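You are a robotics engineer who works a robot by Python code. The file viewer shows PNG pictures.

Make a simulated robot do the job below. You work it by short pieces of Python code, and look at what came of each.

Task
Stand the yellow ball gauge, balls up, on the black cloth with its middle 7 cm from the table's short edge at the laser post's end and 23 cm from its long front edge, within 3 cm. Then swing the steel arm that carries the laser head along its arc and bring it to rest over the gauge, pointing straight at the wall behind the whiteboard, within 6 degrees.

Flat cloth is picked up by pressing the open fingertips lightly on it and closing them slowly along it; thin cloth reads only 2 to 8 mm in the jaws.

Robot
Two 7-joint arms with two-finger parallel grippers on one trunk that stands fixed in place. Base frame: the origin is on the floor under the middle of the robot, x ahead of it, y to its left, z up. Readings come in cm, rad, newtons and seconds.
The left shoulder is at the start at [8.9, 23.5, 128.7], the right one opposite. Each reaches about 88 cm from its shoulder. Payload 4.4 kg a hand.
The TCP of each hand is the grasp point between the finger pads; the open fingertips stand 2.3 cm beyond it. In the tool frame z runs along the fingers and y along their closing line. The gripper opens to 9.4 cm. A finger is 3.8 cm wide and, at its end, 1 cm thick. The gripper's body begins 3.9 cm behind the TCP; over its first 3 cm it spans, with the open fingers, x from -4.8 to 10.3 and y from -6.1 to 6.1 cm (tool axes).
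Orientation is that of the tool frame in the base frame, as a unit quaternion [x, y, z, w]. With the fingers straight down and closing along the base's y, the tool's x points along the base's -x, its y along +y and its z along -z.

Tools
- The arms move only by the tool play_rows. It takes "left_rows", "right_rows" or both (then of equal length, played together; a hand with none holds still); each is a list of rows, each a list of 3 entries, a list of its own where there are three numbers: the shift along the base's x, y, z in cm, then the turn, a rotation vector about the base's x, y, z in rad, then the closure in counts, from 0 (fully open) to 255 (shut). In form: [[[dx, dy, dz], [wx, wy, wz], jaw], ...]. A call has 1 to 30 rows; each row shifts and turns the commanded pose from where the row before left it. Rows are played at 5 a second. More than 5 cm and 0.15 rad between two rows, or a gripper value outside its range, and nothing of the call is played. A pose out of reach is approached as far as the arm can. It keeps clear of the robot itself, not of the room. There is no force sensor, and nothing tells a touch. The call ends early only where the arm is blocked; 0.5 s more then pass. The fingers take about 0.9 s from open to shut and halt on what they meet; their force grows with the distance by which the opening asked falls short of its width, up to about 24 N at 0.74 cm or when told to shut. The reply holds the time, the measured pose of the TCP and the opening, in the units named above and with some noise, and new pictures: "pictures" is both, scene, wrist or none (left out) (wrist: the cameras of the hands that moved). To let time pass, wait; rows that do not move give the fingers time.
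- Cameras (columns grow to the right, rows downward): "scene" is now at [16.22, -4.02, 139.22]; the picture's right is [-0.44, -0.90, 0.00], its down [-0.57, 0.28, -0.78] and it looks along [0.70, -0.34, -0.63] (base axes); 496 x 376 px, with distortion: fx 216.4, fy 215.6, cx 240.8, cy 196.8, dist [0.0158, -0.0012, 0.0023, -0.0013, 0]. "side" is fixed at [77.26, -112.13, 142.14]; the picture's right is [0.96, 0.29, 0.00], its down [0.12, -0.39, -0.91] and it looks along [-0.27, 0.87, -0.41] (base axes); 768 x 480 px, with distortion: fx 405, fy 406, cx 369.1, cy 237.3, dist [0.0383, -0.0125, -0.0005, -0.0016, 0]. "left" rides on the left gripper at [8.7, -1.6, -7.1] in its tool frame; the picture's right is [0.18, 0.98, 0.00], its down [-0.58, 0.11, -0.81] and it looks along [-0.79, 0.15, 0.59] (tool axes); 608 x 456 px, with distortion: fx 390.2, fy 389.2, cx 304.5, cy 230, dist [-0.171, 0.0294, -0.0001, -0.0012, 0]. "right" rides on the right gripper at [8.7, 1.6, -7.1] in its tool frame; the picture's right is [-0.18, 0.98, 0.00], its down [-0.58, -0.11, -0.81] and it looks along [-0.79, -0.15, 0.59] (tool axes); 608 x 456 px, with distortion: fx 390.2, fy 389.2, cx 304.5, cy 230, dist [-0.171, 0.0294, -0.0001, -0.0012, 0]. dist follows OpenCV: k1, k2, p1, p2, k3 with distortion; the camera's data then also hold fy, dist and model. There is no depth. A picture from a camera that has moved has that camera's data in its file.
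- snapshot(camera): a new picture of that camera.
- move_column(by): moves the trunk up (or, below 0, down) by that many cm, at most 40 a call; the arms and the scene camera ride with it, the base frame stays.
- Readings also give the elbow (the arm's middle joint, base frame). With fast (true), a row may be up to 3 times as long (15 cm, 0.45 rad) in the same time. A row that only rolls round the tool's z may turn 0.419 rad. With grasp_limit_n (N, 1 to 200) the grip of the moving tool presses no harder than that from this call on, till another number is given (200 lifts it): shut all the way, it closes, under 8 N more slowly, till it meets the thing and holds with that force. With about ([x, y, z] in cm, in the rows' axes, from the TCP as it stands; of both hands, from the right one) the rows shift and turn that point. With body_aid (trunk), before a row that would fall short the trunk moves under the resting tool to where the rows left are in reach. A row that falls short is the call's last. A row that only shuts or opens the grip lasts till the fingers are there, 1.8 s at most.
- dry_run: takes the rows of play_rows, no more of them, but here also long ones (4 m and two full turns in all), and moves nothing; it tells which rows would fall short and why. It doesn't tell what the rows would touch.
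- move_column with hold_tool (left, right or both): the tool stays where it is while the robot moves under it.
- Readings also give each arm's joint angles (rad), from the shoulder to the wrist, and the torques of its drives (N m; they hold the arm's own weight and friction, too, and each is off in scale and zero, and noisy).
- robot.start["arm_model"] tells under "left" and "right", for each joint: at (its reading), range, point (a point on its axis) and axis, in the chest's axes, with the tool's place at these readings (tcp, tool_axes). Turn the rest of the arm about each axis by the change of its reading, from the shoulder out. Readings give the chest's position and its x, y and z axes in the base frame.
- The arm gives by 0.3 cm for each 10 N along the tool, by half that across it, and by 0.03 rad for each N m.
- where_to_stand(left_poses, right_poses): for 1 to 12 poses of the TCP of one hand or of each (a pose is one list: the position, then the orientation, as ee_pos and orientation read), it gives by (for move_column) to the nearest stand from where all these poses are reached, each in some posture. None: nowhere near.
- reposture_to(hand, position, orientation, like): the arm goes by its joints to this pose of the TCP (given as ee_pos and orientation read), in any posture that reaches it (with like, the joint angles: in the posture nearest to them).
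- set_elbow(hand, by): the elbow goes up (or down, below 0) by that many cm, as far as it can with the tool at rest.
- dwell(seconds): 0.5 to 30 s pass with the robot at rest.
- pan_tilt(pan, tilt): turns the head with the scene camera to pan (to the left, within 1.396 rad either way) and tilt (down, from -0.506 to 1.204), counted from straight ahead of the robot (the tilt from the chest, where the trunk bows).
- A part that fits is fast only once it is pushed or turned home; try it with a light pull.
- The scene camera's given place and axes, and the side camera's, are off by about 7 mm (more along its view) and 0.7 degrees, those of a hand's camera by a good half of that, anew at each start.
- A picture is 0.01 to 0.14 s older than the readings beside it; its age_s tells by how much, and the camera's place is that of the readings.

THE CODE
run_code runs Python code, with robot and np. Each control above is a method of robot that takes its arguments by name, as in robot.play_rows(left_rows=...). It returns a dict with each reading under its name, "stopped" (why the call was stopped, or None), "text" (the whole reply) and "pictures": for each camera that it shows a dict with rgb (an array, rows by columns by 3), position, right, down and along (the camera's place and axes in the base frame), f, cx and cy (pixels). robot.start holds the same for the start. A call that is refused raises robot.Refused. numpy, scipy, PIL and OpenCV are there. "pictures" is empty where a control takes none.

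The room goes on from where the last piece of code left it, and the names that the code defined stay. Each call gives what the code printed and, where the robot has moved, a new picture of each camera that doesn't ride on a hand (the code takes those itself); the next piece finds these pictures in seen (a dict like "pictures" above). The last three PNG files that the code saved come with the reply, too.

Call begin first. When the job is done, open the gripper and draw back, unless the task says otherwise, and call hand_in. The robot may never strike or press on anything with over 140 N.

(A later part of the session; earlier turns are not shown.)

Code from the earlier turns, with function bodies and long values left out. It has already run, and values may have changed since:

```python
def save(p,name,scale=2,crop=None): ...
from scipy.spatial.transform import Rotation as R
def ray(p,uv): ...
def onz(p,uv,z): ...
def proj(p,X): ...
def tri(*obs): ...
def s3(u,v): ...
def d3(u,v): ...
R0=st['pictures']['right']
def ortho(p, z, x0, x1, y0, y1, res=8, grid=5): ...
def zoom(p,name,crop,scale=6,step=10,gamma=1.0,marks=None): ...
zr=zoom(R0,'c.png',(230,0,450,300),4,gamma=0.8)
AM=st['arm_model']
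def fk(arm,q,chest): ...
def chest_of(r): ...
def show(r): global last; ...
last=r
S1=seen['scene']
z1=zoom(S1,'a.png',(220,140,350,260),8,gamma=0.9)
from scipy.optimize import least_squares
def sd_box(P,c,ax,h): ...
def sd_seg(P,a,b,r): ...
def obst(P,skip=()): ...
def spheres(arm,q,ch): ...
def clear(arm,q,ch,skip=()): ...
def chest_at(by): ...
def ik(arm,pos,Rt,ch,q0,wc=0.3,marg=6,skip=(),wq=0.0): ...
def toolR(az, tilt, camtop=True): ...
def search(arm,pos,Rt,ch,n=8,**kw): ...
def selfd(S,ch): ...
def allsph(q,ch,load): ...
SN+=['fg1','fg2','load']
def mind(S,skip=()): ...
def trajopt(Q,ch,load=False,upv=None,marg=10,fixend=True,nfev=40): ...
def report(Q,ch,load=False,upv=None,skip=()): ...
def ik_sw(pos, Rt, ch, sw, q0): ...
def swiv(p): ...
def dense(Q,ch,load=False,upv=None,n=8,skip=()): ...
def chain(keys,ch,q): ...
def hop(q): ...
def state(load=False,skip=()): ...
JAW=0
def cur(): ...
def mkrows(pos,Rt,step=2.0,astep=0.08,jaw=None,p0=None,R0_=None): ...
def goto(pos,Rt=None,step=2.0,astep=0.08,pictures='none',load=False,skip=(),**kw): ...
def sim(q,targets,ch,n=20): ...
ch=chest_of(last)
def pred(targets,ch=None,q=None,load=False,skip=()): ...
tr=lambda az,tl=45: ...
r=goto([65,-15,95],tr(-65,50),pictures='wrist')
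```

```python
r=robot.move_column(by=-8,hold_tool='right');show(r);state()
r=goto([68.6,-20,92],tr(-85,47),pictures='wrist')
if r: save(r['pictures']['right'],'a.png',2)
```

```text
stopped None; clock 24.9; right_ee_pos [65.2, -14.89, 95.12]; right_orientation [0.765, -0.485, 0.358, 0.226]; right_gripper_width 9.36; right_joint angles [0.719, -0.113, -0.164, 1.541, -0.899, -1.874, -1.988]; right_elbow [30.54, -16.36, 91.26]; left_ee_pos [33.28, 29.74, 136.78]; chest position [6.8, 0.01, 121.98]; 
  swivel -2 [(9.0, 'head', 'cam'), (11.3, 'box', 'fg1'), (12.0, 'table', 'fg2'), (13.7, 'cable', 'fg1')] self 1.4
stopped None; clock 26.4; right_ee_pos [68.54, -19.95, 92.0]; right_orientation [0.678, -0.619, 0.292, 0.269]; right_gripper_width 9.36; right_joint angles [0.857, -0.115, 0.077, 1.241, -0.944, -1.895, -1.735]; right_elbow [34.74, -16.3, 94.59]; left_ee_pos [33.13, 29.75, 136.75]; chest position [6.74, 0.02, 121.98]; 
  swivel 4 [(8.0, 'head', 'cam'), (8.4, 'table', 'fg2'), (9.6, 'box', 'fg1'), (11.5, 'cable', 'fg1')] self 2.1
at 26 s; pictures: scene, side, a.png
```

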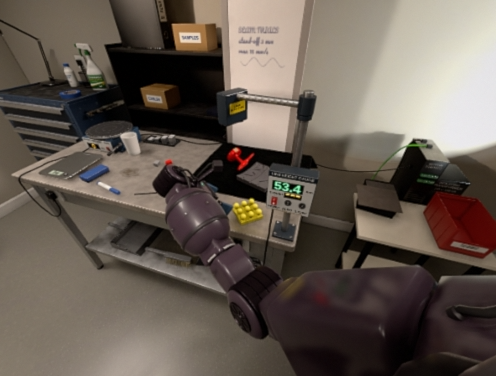

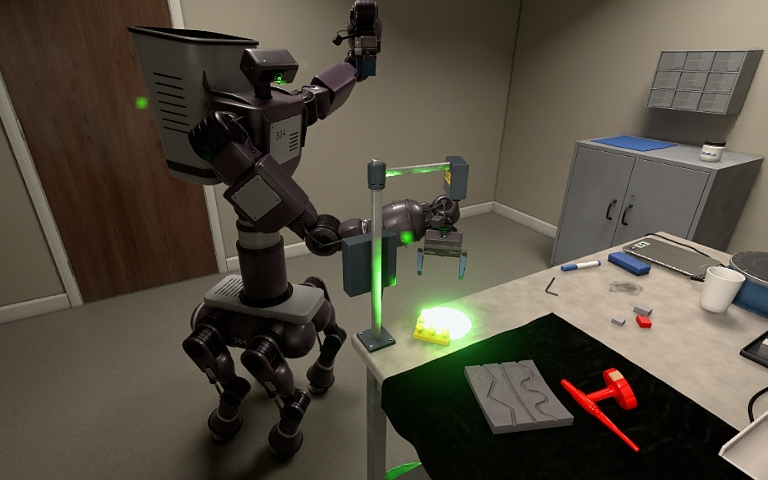

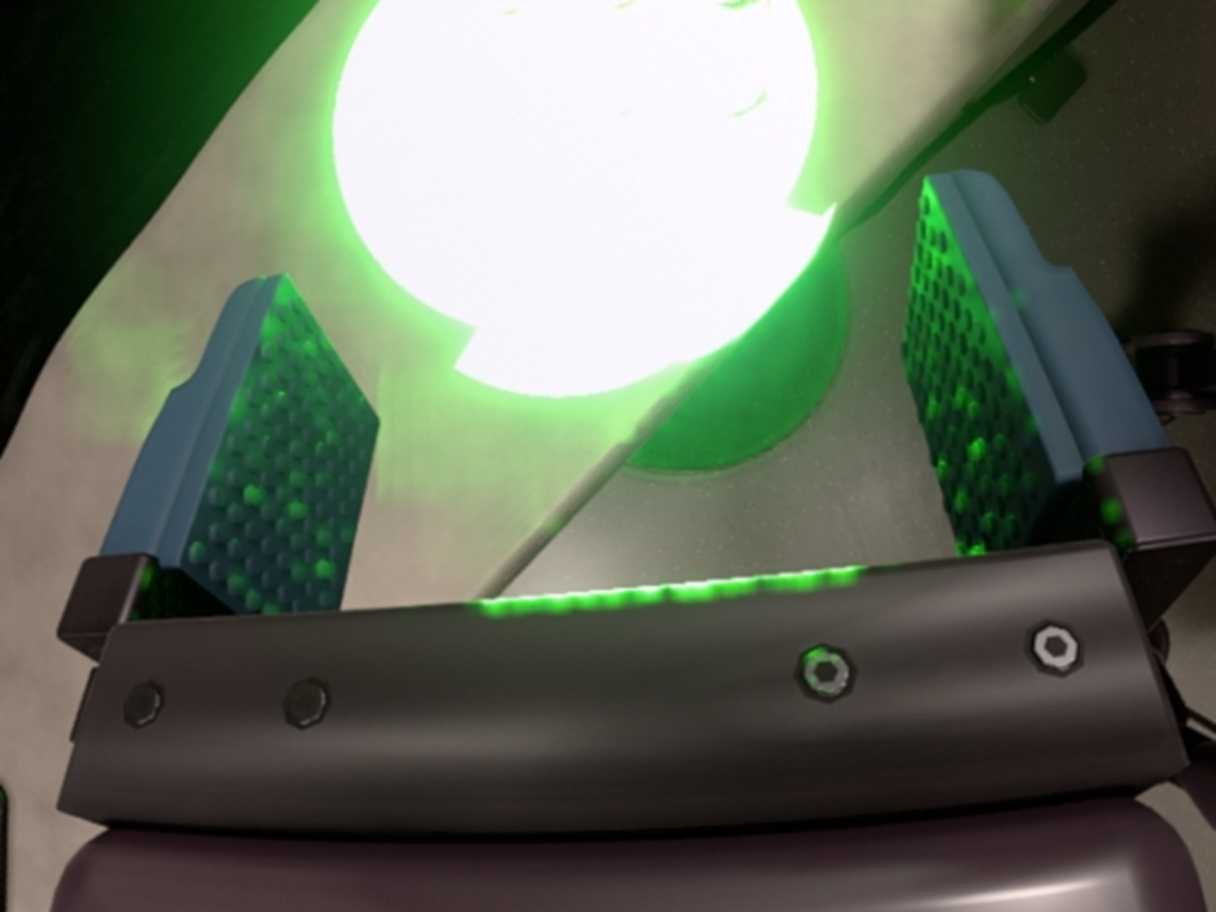

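```python
r=robot.set_elbow(hand='right',by=1.5);show(r);state()
for i in range(5):
    r=robot.dwell(seconds=0.5+0.07*i);last=r
    p=robot.snapshot(camera='right')['pictures']['right'];s=robot.snapshot(camera='scene')['pictures']['scene']
    print(r['clock'],p['rgb'][40:120,250:350].mean((0,1)).round(0),s['rgb'][205:215,232:240].mean((0,1)).round(0))
```

```text
stopped None; clock 27.2; right_ee_pos [68.52, -19.98, 91.99]; right_orientation [0.678, -0.618, 0.293, 0.269]; right_gripper_width 9.36; right_joint angles [0.857, 0.002, -0.098, 1.243, -0.745, -1.988, -1.648]; right_elbow [35.57, -19.71, 94.76]; left_ee_pos [33.16, 29.74, 136.73]; chest position [6.76, 0.01, 121.98]; 
  swivel -8 [(8.0, 'head', 'cam'), (8.4, 'table', 'fg2'), (9.6, 'box', 'fg1'), (11.5, 'cable', 'fg1')] self 4.2
27.7 [233. 231. 237.] [151. 130.  37.]
28.3 [229. 227. 233.] [152. 131.  38.]
28.9 [238. 235. 242.] [152. 131.  38.]
29.6 [229. 227. 233.] [152. 130.  38.]
30.4 [233. 231. 237.] [152. 131.  38.]
at 30 s; pictures: scene, side
```

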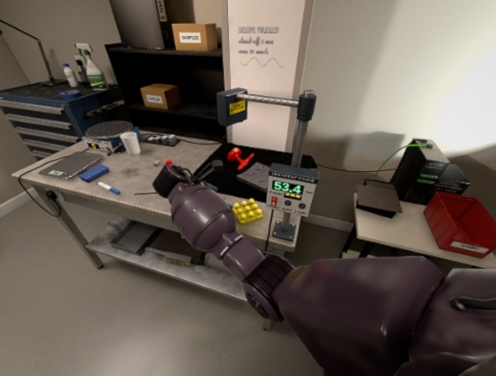

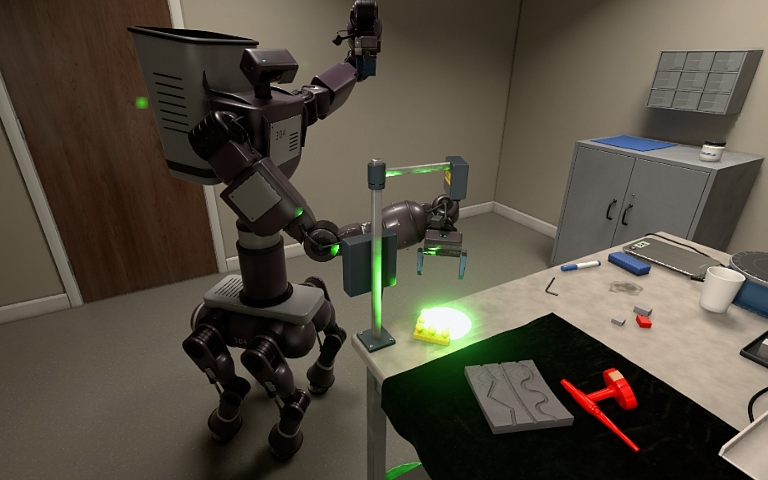

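```python
pred([([68.6,-20,92],tr(-108,50)),([68.6,-22,90],tr(-90,47)),([68.6,-31.1,88.5],tr(-90,47)),([68.6,-31.1,84.3],tr(-90,47))],skip=('table',))
S2=seen['scene'];D2=seen['side']
z2=zoom(S2,'a.png',(225,190,275,235),18,step=5)
zd2=zoom(D2,'b.png',(400,225,490,355),8,step=10)
```

```text
[ 1.04 -0.18  0.36  0.96 -1.17 -2.   -1.43] [ 68.6 -20.   92. ] sw 17 (8.0, 'head', 'cam') self 1.8
[ 0.88 -0.19  0.28  1.18 -1.11 -1.8  -1.71] [ 68.6 -22.   90. ] sw 15 (8.4, 'head', 'cam') self 0.8
[ 0.83 -0.08  0.34  1.22 -1.04 -1.71 -1.79] [ 68.6 -31.1  88.5] sw 13 (4.3, 'box', 'fg1') self 2.5
[ 0.81 -0.08  0.34  1.13 -1.03 -1.64 -1.71] [ 68.6 -31.1  84.3] sw 13 (4.3, 'box', 'fg1') self 2.5
at 30 s; pictures: a.png, b.png
```

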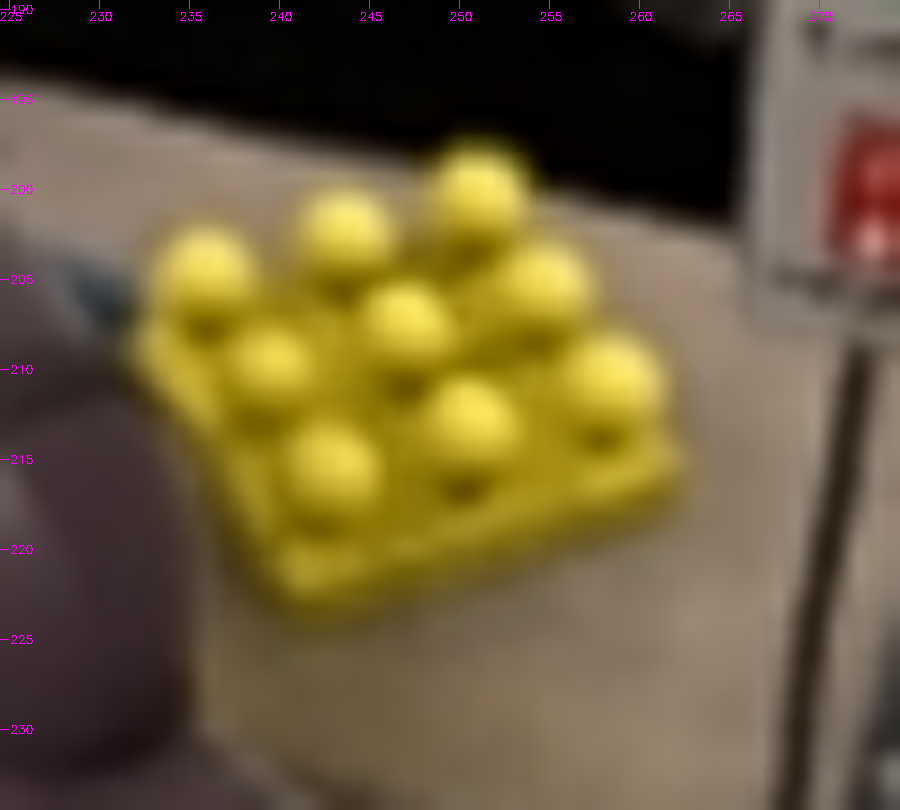

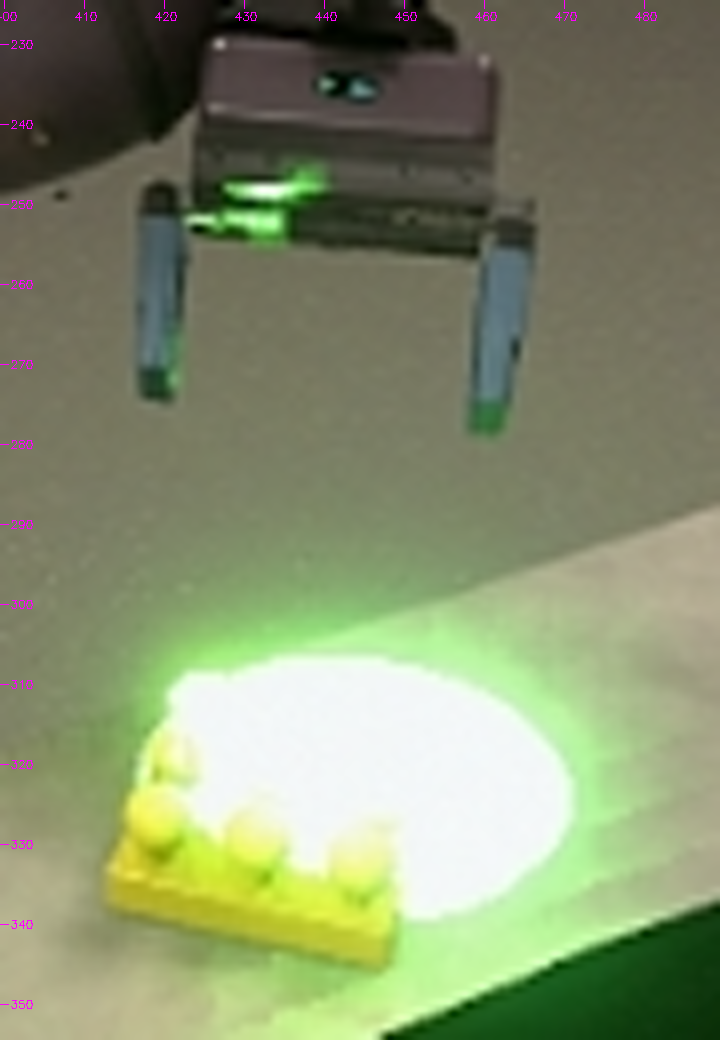

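```python
def fpts(w=None):
    p,Rt=cur();w=(last['right_gripper_width'] if w is None else w)/2
    return np.array([p+Rt@np.array([x,s*y,2.3]) for s in (1,-1) for x in (1.9,-1.9) for y in (w,w+1)])
zd2=zoom(D2,'b.png',(400,245,490,300),10,step=10,marks=fpts())
bs={(0,0):(335,468),(1,0):(273,368),(2,0):(206,275),(0,1):(472,422),(1,1):(406,325),(2,1):(346,234),(0,2):(612,380),(1,2):(543,286),(2,2):(477,195)}
b1={(0,0):(247,578),(1,0):(214,526),(2,0):(182,483),(0,1):(317,555),(1,1):(283,507),(2,1):(249,462),(0,2):(385,533),(1,2):(351,488),(2,2):(316,442)}
bd={(0,2):(157,817),(1,2):(257,837),(2,2):(361,860),(0,1):(175,755)}
br={(0,0):(557,357),(1,0):(558,412),(2,0):(560,462)}
for k in bs:
    obs=[(S2,z2(*bs[k])),(S1,z1(*b1[k]))]
    if k in bd: obs.append((D2,zd2((bd[k][0]+.5)*10/8-.5,((bd[k][1]+.5)/8+225-245)*10-.5)))
    if k in br: obs.append((R0,zr(*br[k])))
    print(k,onz(S2,z2(*bs[k]),84).round(2),tri(*obs) if len(obs)>2 else '')
W=robot.snapshot(camera='right')['pictures']['right']
im=W['rgb'].astype(float);g=im[:150,150:450,:].mean(2)
g=np.clip((g-(np.median(g[40:120,100:200])-25))*8,0,255).astype(np.uint8)
W2=dict(W);W2['rgb']=W['rgb'].copy();W2['rgb'][:150,150:450]=g[...,None]
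zw=zoom(W2,'a.png',(150,0,450,150),4,marks=np.array([[65.55+3.05*i,-28.05-3.07*j,84] for i in range(3) for j in range(3)]))
```

```text
(0, 0) [ 65.7  -27.71  84.  ] (array([ 66.13, -27.91,  83.28]), [0.18, 0.12, 0.15])
(1, 0) [ 68.7  -27.87  84.  ] (array([ 69.27, -28.09,  83.31]), [0.1, 0.1, 0.1])
(2, 0) [ 71.73 -27.85  84.  ] (array([ 72.45, -28.19,  83.15]), [0.12, 0.06, 0.08])
(0, 1) [ 65.69 -30.6   84.  ] (array([ 65.68, -30.62,  83.79]), [0.15, 0.1, 0.09])
(1, 1) [ 68.68 -30.74  84.  ] 
(2, 1) [ 71.63 -30.91  84.  ] 
(0, 2) [ 65.55 -33.57  84.  ] (array([ 65.69, -33.68,  83.69]), [0.11, 0.08, 0.07])
(1, 2) [ 68.52 -33.7   84.  ] (array([ 68.63, -33.82,  83.72]), [0.11, 0.07, 0.05])
(2, 2) [ 71.56 -33.84  84.  ] (array([ 71.7 , -33.98,  83.75]), [0.09, 0.02, 0.1])
at 30 s; pictures: b.png, a.png
```

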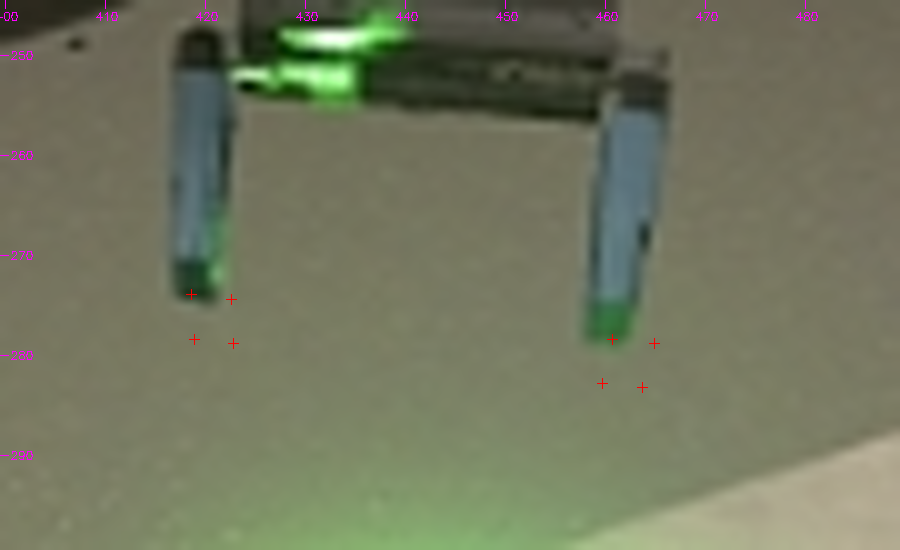

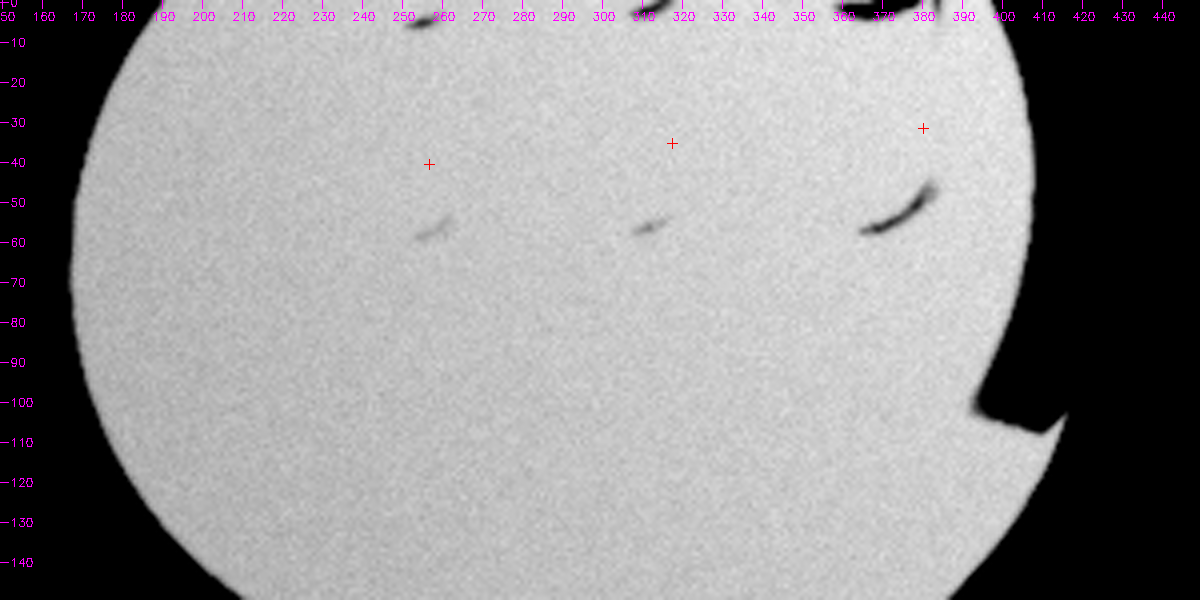

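```python
CAL=[(seen['side'],cur(),last['right_gripper_width'])]
r=goto([68.8,-20,92],tr(-108,50),skip=('table',))
if r:
    pred([([69,-22,91],tr(-90,47)),([69,-28,90],tr(-90,47))],skip=('table',))
```

```text
DRY: right hand would fall short: row 6 (row 6: the arm would meet the robot's body; short by 0.0 cm and 0.07 rad; another posture of the arm reaches the last pose; with body_aid the robot looks for a place from which the rows are in reach)
at 30 s; pictures: scene, side
```

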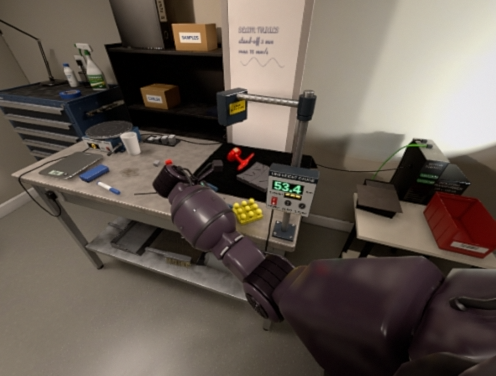

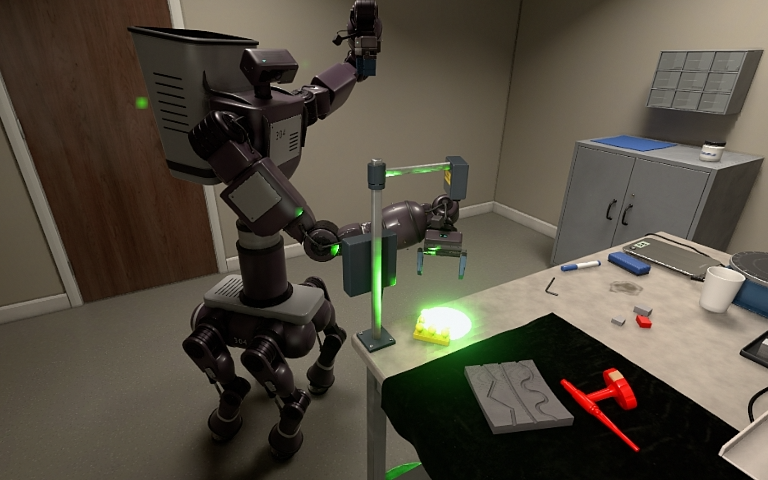

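```python
for pos,az,tl in [([68.8,-20,92],-100,50),([68.8,-23,92],-104,50),([68.8,-25,92],-106,50),([68.8,-25,92],-102,50)]:
    print(pos,az,robot.dry_run(right_rows=mkrows(pos,tr(az,tl)))['text'][:150])
    pred([(pos,tr(az,tl)),([69,-28,89.5],tr(-90,48)),([69,-31,83.5],tr(-90,48))],skip=('table',))
```

```text
[68.8, -20, 92] -100 every row is in reach
[ 0.97 -0.12  0.17  1.04 -1.03 -2.   -1.51] [ 68.8 -20.   92. ] sw 7 (8.0, 'head', 'cam') self 2.5
[ 0.83 -0.03  0.17  1.2  -0.94 -1.82 -1.71] [ 69.  -28.   89.5] sw 4 (5.5, 'box', 'fg1') self 3.6
[ 0.8   0.    0.19  1.08 -0.9  -1.69 -1.62] [ 69.  -31.   83.5] sw 4 (3.4, 'box', 'f2') self 4.0
[68.8, -23, 92] -104 every row is in reach
[ 0.97 -0.1   0.23  1.04 -1.05 -2.01 -1.51] [ 68.8 -23.   92. ] sw 9 (7.5, 'head', 'cam') self 3.0
[ 0.84 -0.04  0.19  1.2  -0.96 -1.81 -1.72] [ 69.  -28.   89.5] sw 5 (5.5, 'box', 'fg1') self 3.3
[ 0.8  -0.01  0.22  1.08 -0.92 -1.68 -1.63] [ 69.  -31.   83.5] sw 5 (3.6, 'box', 'f2') self 3.8
[68.8, -25, 92] -106 every row is in reach
[ 0.97 -0.07  0.25  1.04 -1.05 -2.01 -1.51] [ 68.8 -25.   92. ] sw 9 (7.4, 'head', 'cam') self 3.4
[ 0.84 -0.05  0.19  1.2  -0.96 -1.81 -1.72] [ 69.  -28.   89.5] sw 6 (5.5, 'box', 'fg1') self 3.3
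[ 0.8  -0.01  0.22  1.08 -0.93 -1.68 -1.63] [ 69.  -31.   83.5] sw 5 (3.6, 'box', 'f2') self 3.7
[68.8, -25, 92] -102 every row is in reach
[ 0.93 -0.04  0.16  1.09 -0.98 -2.01 -1.54] [ 68.8 -25.   92. ] sw 4 (7.3, 'box', 'fg1') self 3.8
[ 0.83 -0.01  0.13  1.2  -0.9  -1.84 -1.7 ] [ 69.  -28.   89.5] sw 1 (5.5, 'box', 'fg1') self 4.0
[ 0.79  0.02  0.16  1.08 -0.86 -1.71 -1.61] [ 69.  -31.   83.5] sw 1 (3.1, 'box', 'f2') self 4.4
at 30 s; pictures: scene, side
```

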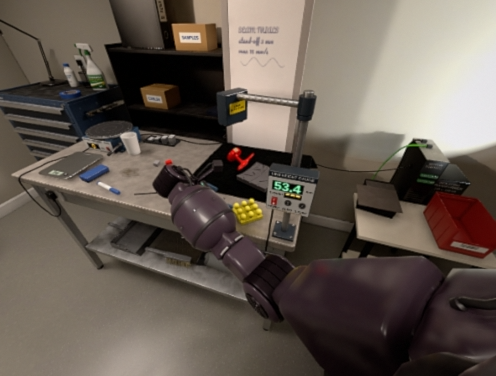

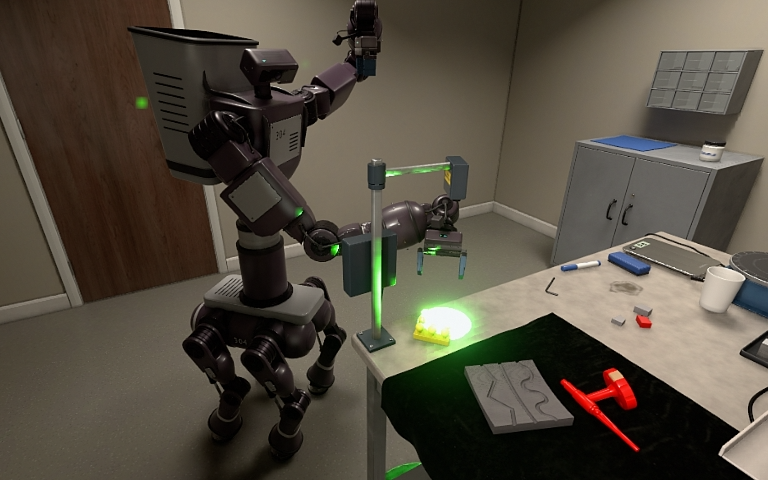

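```python
r=goto([69,-24,92],tr(-109,50),skip=('table',)) or goto([69,-24,92],tr(-105,50),skip=('table',))
CAL.append((robot.snapshot(camera='side')['pictures']['side'],cur(),last['right_gripper_width']))
r=goto([69,-24,91],tr(-90,48),skip=('table',),pictures='wrist');W3=r['pictures']['right'];save(W3,'a.png',2)
CAL.append((robot.snapshot(camera='side')['pictures']['side'],cur(),last['right_gripper_width']))
pred([([69,-28,89.5],tr(-90,48)),([69,-31,83.5],tr(-90,48))],skip=('table',))
```

```text
stopped None; clock 32.1; right_ee_pos [69.1, -23.82, 92.06]; right_orientation [-0.529, 0.737, -0.247, -0.341]; right_gripper_width 9.36; right_joint angles [1.002, -0.094, 0.291, 0.991, -1.072, -2.018, -1.454]; right_elbow [38.87, -15.92, 98.74]; left_ee_pos [33.16, 29.75, 136.73]; chest position [6.76, 0.03, 121.99]; 
  swivel 11 [(7.5, 'head', 'cam'), (8.6, 'box', 'fg1'), (10.3, 'cable', 'fg1'), (13.2, 'slab', 'fg2')] self 3.2
stopped None; clock 33.8; right_ee_pos [68.83, -24.16, 90.84]; right_orientation [0.646, -0.645, 0.29, 0.289]; right_gripper_width 9.36; right_joint angles [0.864, -0.117, 0.201, 1.203, -1.035, -1.84, -1.721]; right_elbow [35.07, -16.22, 95.0]; left_ee_pos [33.16, 29.73, 136.76]; chest position [6.74, -0.0, 122.03]; 
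  swivel 9 [(7.3, 'box', 'fg1'), (8.4, 'head', 'cam'), (8.7, 'cable', 'fg1'), (12.1, 'post', 'fg1')] self 2.1
[ 0.84 -0.07  0.23  1.2  -1.   -1.79 -1.74] [ 69.  -28.   89.5] sw 8 (5.5, 'box', 'fg1') self 2.9
[ 0.81 -0.03  0.26  1.08 -0.97 -1.66 -1.64] [ 69.  -31.   83.5] sw 8 (3.9, 'box', 'f2') self 3.4
at 34 s; pictures: scene, side, a.png
```

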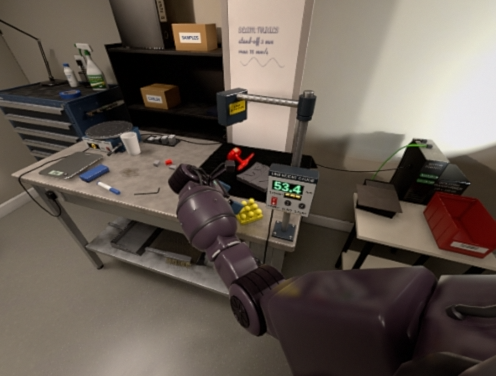

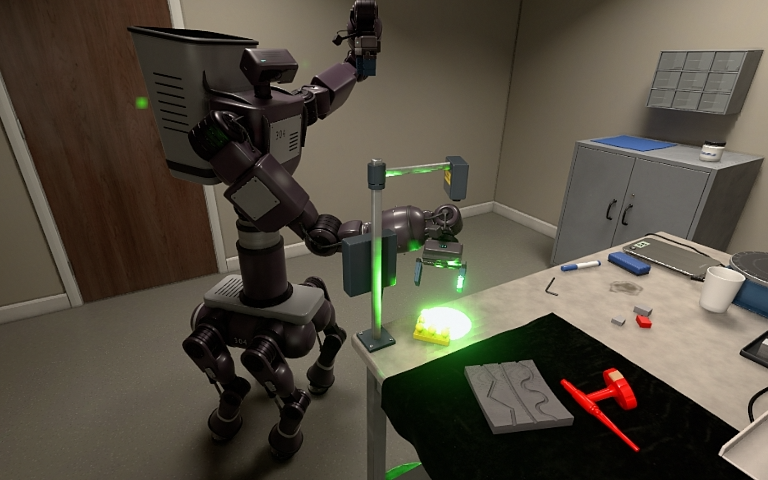

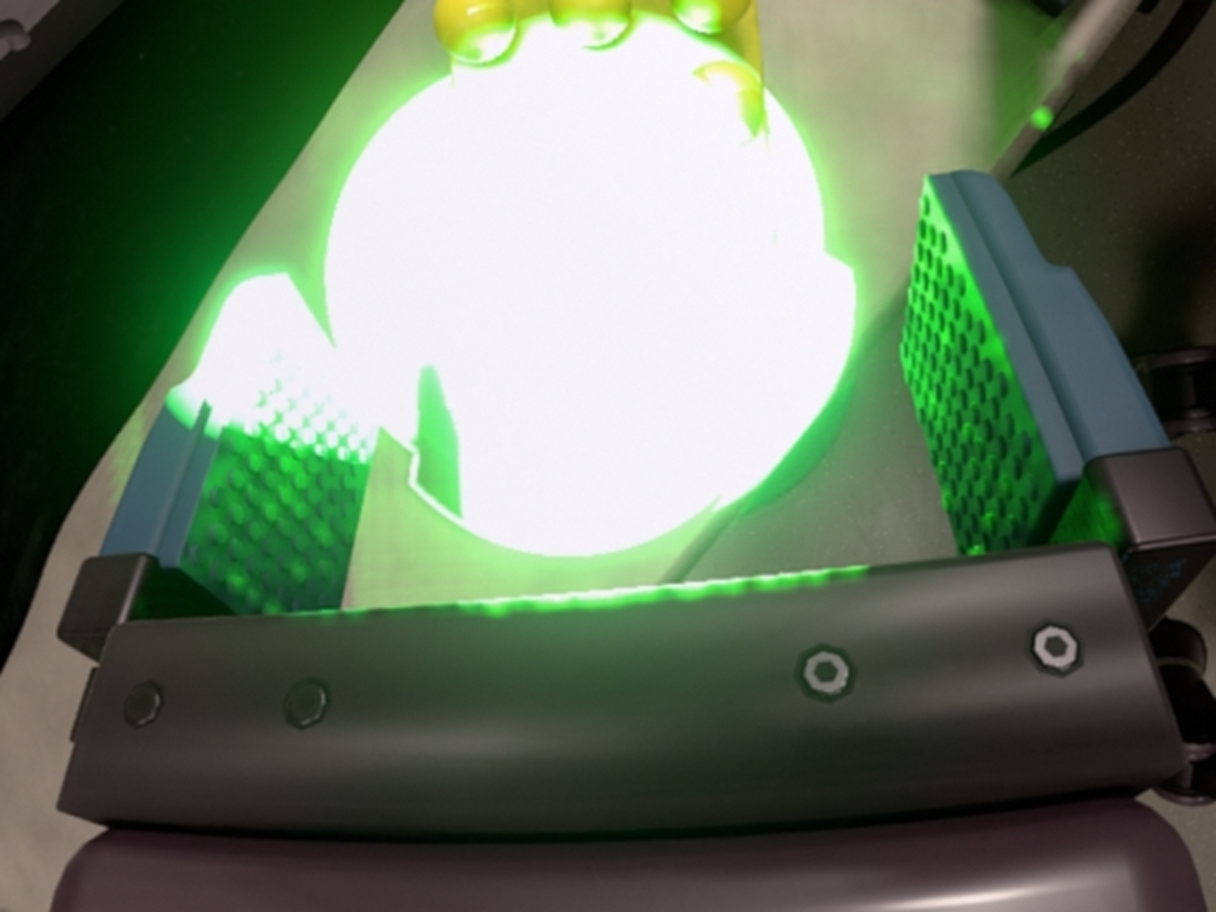

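```python
r=goto([69,-27.5,90.5],tr(-90,48),step=1.2,skip=('table',),pictures='wrist');W4=r['pictures']['right'];save(W4,'a.png',2)
CAL.append((robot.snapshot(camera='side')['pictures']['side'],cur(),last['right_gripper_width']))
r=goto([69,-30.8,89.5],tr(-90,48),step=1.2,skip=('table',),pictures='wrist');W5=r['pictures']['right'];save(W5,'b.png',2)
CAL.append((robot.snapshot(camera='side')['pictures']['side'],cur(),last['right_gripper_width']))
```

```text
stopped None; clock 34.8; right_ee_pos [69.17, -27.56, 90.57]; right_orientation [0.648, -0.646, 0.284, 0.286]; right_gripper_width 9.36; right_joint angles [0.85, -0.073, 0.227, 1.216, -1.0, -1.81, -1.754]; right_elbow [34.96, -18.01, 94.34]; left_ee_pos [33.14, 29.75, 136.75]; chest position [6.72, 0.02, 122.03]; 
  swivel 8 [(5.3, 'box', 'fg1'), (6.7, 'cable', 'fg1'), (8.9, 'head', 'cam'), (9.4, 'post', 'fg1')] self 2.8
stopped None; clock 35.9; right_ee_pos [68.9, -30.75, 89.34]; right_orientation [0.645, -0.644, 0.291, 0.289]; right_gripper_width 9.36; right_joint angles [0.82, -0.033, 0.239, 1.22, -0.981, -1.768, -1.763]; right_elbow [35.04, -19.97, 94.12]; left_ee_pos [33.17, 29.74, 136.74]; chest position [6.74, 0.01, 122.03]; 
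  swivel 7 [(4.0, 'box', 'fg1'), (5.3, 'cable', 'fg1'), (6.8, 'post', 'fg1'), (9.0, 'slab', 'fg2')] self 3.4
at 36 s; pictures: scene, side, a.png, b.png
```

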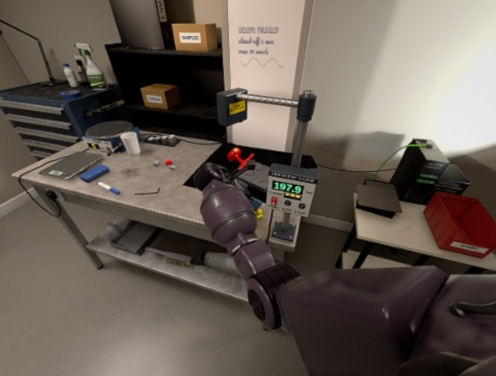

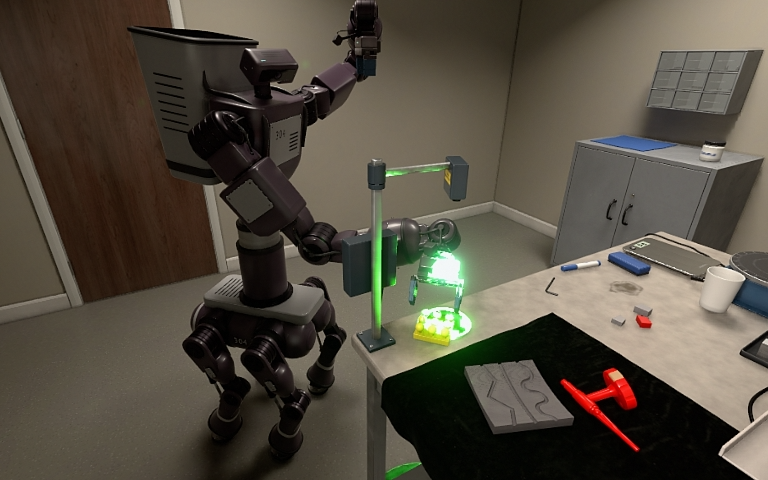

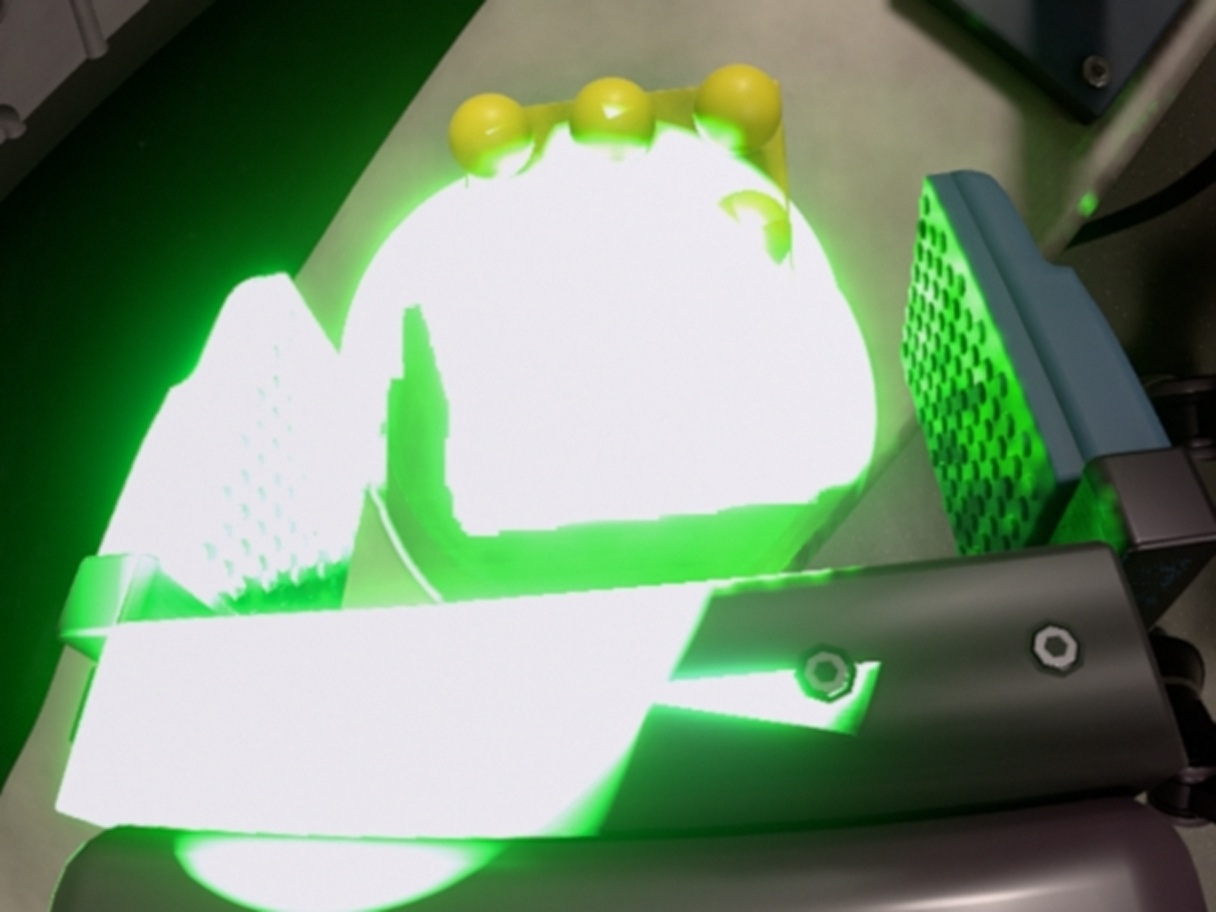

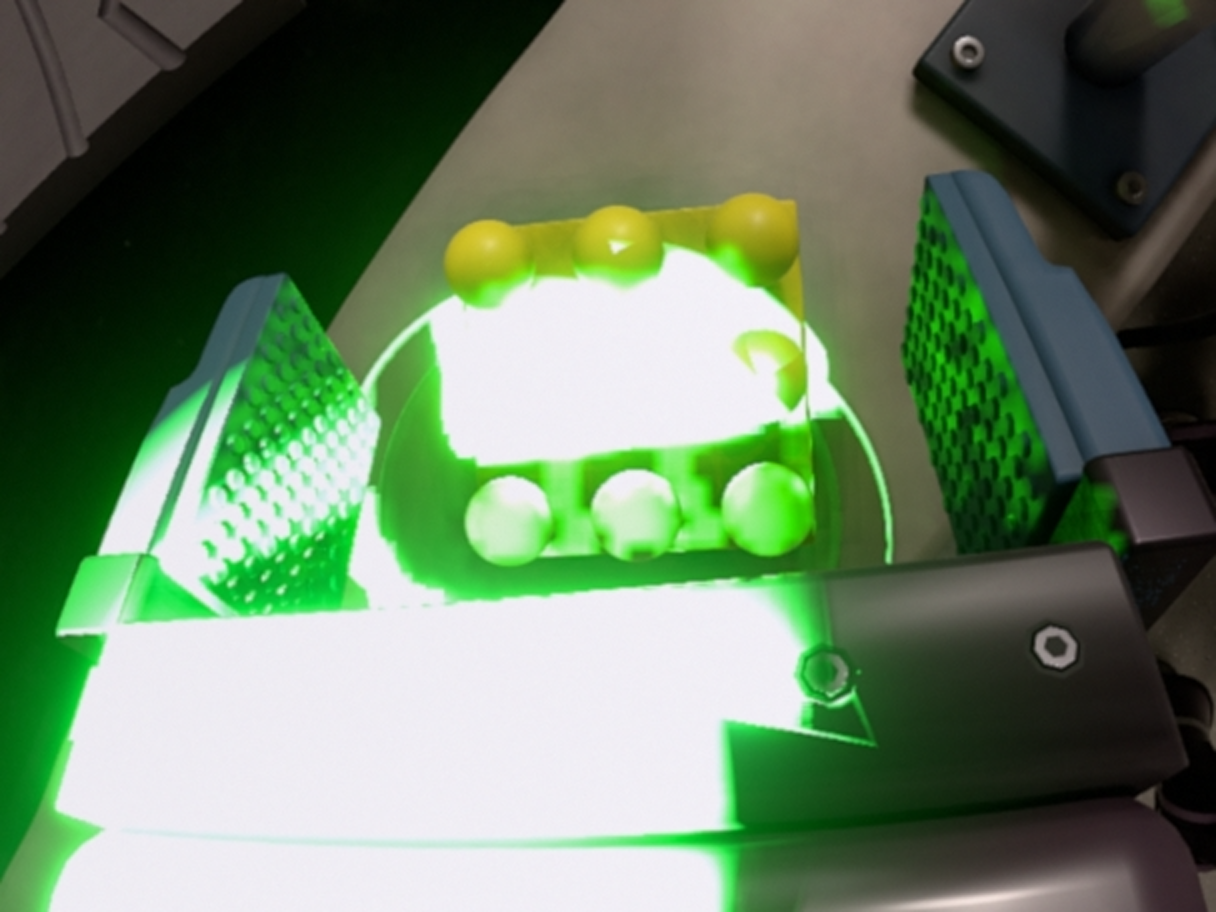

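```python
h=lambda u,v:((u+.5)/2-.5,(v+.5)/2-.5)
p,Rt=cur()
fc=np.array([[1.9,-4.68,2.3],[1.9,4.68,2.3],[-1.9,-4.68,2.3],[-1.9,4.68,2.3]])
print(proj(W5,p+fc@Rt.T)*2+.5)
print('cam in tool',Rt.T@(W5['position']-p),Rt.T@W5['along'])
print(tri((W4,h(491,135)),(W5,h(489,264)),(W3,h(475,22))),tri((W4,h(611,120)),(W5,h(619,249)),(W3,h(591,6))),tri((W4,h(738,108)),(W5,h(754,238))))
obs=[(W5,2,2,(489,264)),(W5,1,2,(619,249)),(W5,0,2,(754,238)),(W5,2,0,(508,521)),(W5,1,0,(636,515)),(W5,0,0,(767,509)),(W4,2,2,(491,135)),(W4,1,2,(611,120)),(W4,0,2,(738,108)),(W3,2,2,(475,22))]
def gp(x,i,j,z=0):
    c,s=np.cos(x[3]),np.sin(x[3]);a=(i-1)*x[4];b=(1-j)*x[4]
    return np.array([x[0]+c*a-s*b,x[1]+s*a+c*b,x[2]+z])
s=least_squares(lambda x:np.concatenate([proj(P,gp(x,i,j))[0]-h(*uv) for P,i,j,uv in obs]),[69,-31,83.5,0,3.05]);print(s.x,s.fun.round(1))
s2=least_squares(lambda x:np.concatenate([proj(P,gp(np.r_[x,3.05],i,j))[0]-h(*uv) for P,i,j,uv in obs]),[69,-31,83.5,0]);print(s2.x,s2.fun.round(1))
print('plate corner',tri((W4,h(778,81)),(W5,h(795,201))),'screw',tri((W4,h(1096,72)),(W5,h(1131,187))))
for z in (81.5,82,82.5): print(z,onz(W5,h(795,201),z),onz(W5,h(816,541),z))
zoom(CAL[-1][0],'a.png',(395,240,485,355),9,marks=fpts())
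```

```text
[[299.433 280.01 ]
 [902.969 188.238]
 [391.187 424.899]
 [882.869 365.134]]
cam in tool [ 8.876  1.678 -7.177] [-0.793 -0.148  0.591]
(array([ 72.14, -34.69,  82.89]), [0.14, 0.06, 0.08]) (array([ 69.12, -34.63,  82.62]), [0.11, 0.04, 0.08]) (array([ 66.03, -34.31,  83.3 ]), [0.04, 0.04])
[ 69.252 -31.474  82.973  -0.057   3.061] [ 0.5 -1.4  0.4 -0.   0.7  0.2  0.4 -0.6  0.2 -0.1  1.3  0.  -2.2  1.2 -1.2  1.4 -1.1  1.3  0.8 -1.9]
[ 69.246 -31.471  83.021  -0.057] [ 0.5 -1.3  0.4  0.1  0.6  0.3  0.4 -0.6  0.3 -0.1  1.3 -0.  -2.2  1.1 -1.2  1.3 -1.2  1.3  0.8 -2.1]
plate corner (array([ 64.87, -35.29,  82.01]), [0.06, 0.06]) screw (array([ 56.22, -35.01,  81.2 ]), [0.05, 0.05])
81.5 [ 64.864 -35.396  81.5  ] [ 65.24  -27.075  81.5  ]
82 [ 64.925 -35.289  82.   ] [ 65.291 -27.184  82.   ]
82.5 [ 64.986 -35.182  82.5  ] [ 65.342 -27.293  82.5  ]
at 36 s; pictures: a.png
```

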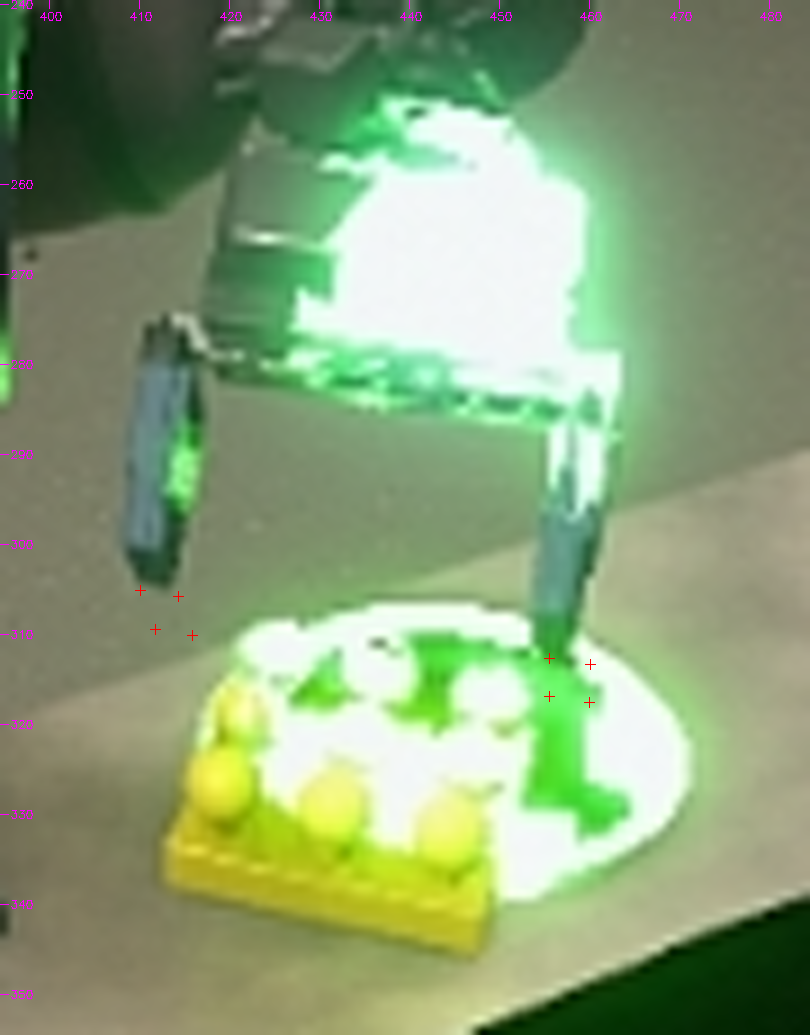

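```python
ZT=80.1
RG=tr(-93.3,48)
r=goto([69.25,-31.05,87.2],RG,step=0.8,skip=('table',),pictures='wrist');W6=r['pictures']['right'];save(W6,'a.png',2)
D=robot.snapshot(camera='side')['pictures']['side'];CAL.append((D,cur(),last['right_gripper_width']))
zoom(D,'b.png',(395,250,485,355),9,marks=fpts())
```

```text
stopped None; clock 36.9; right_ee_pos [69.23, -31.05, 87.23]; right_orientation [-0.624, 0.666, -0.28, -0.297]; right_gripper_width 9.36; right_joint angles [0.843, -0.026, 0.267, 1.122, -0.981, -1.758, -1.669]; right_elbow [35.31, -19.85, 94.31]; left_ee_pos [33.14, 29.73, 136.75]; chest position [6.72, 0.01, 122.03]; 
  swivel 8 [(3.8, 'box', 'f2'), (5.6, 'cable', 'fg1'), (7.0, 'post', 'fg1'), (7.6, 'slab', 'fg2')] self 3.7
at 37 s; pictures: scene, side, a.png, b.png
```

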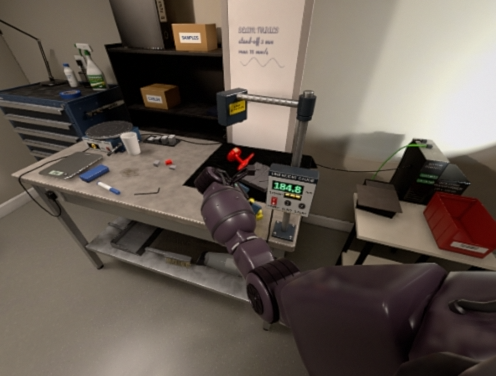

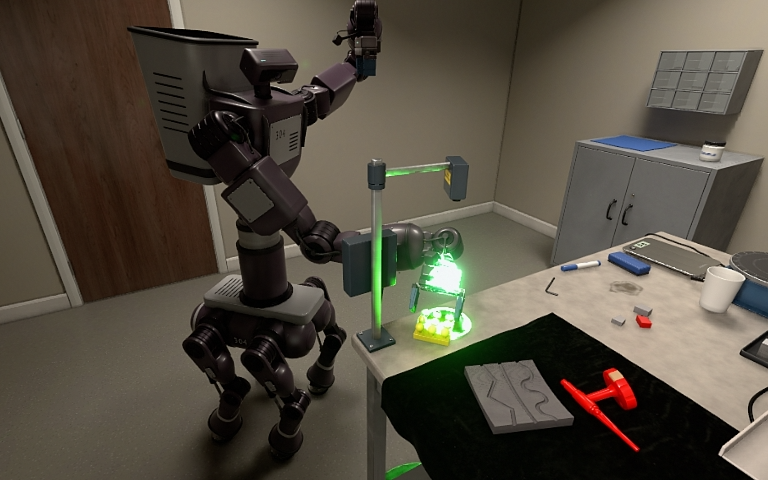

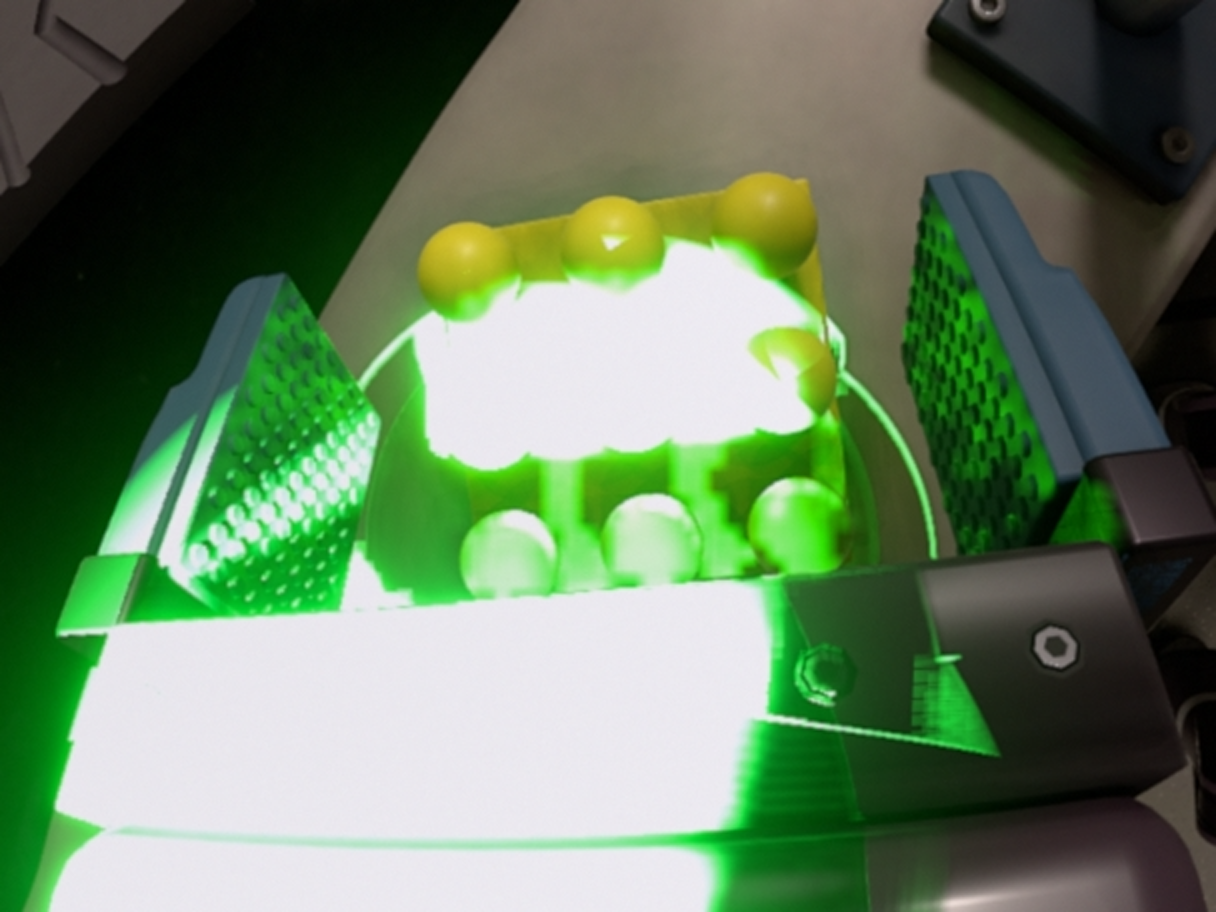

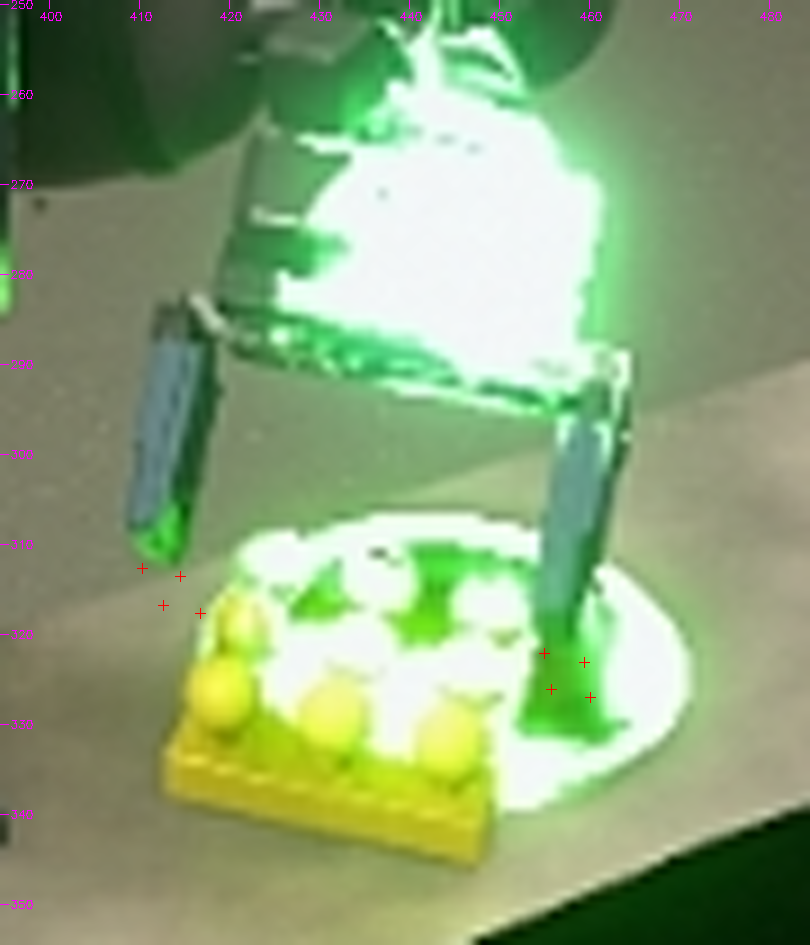

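```python
obs+=[(W6,2,2,(468,271)),(W6,1,2,(614,245)),(W6,0,2,(765,225)),(W6,2,0,(509,558)),(W6,1,0,(651,542)),(W6,0,0,(799,527))]
s=least_squares(lambda x:np.concatenate([proj(P,gp(x,i,j))[0]-h(*uv) for P,i,j,uv in obs]),[69,-31,83.5,0,3.05]);print(s.x,s.fun.round(1))
print('screw',tri((W4,h(1096,72)),(W5,h(1131,187)),(W6,h(1178,145))),'corner',tri((W4,h(778,81)),(W5,h(795,201)),(W6,h(806,181))))
r=goto([69.22,-31.05,84.8],RG,step=0.5,skip=('table',),pictures='wrist');W7=r['pictures']['right'];save(W7,'a.png',2)
D=robot.snapshot(camera='side')['pictures']['side'];CAL.append((D,cur(),last['right_gripper_width']))
zoom(D,'b.png',(395,250,485,355),9,marks=fpts())
```

```text
[ 69.283 -31.444  83.13   -0.057   3.024] [-0.3 -0.5 -0.6  0.9 -0.5  1.1 -0.4 -0.1 -0.8  0.4  0.1  0.5 -2.9  1.6 -2.1  1.8 -2.3  1.8  0.1 -2.   1.6 -1.9  1.  -0.5  1.6 -1.2  0.7 -1.4  1.1
 -0.1  1.8 -0.2]
screw (array([ 56.29, -34.96,  81.3 ]), [0.07, 0.05, 0.06]) corner (array([ 64.92, -35.28,  81.93]), [0.12, 0.02, 0.12])
stopped None; clock 38.1; right_ee_pos [69.29, -31.03, 84.86]; right_orientation [-0.626, 0.667, -0.276, -0.295]; right_gripper_width 9.36; right_joint angles [0.841, -0.024, 0.272, 1.059, -0.967, -1.716, -1.618]; right_elbow [35.27, -19.72, 94.17]; left_ee_pos [33.16, 29.73, 136.75]; chest position [6.73, 0.01, 122.03]; 
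  swivel 8 [(3.8, 'box', 'f2'), (5.9, 'cable', 'fg1'), (7.0, 'slab', 'fg2'), (7.1, 'post', 'fg1')] self 3.7
at 38 s; pictures: scene, side, a.png, b.png
```

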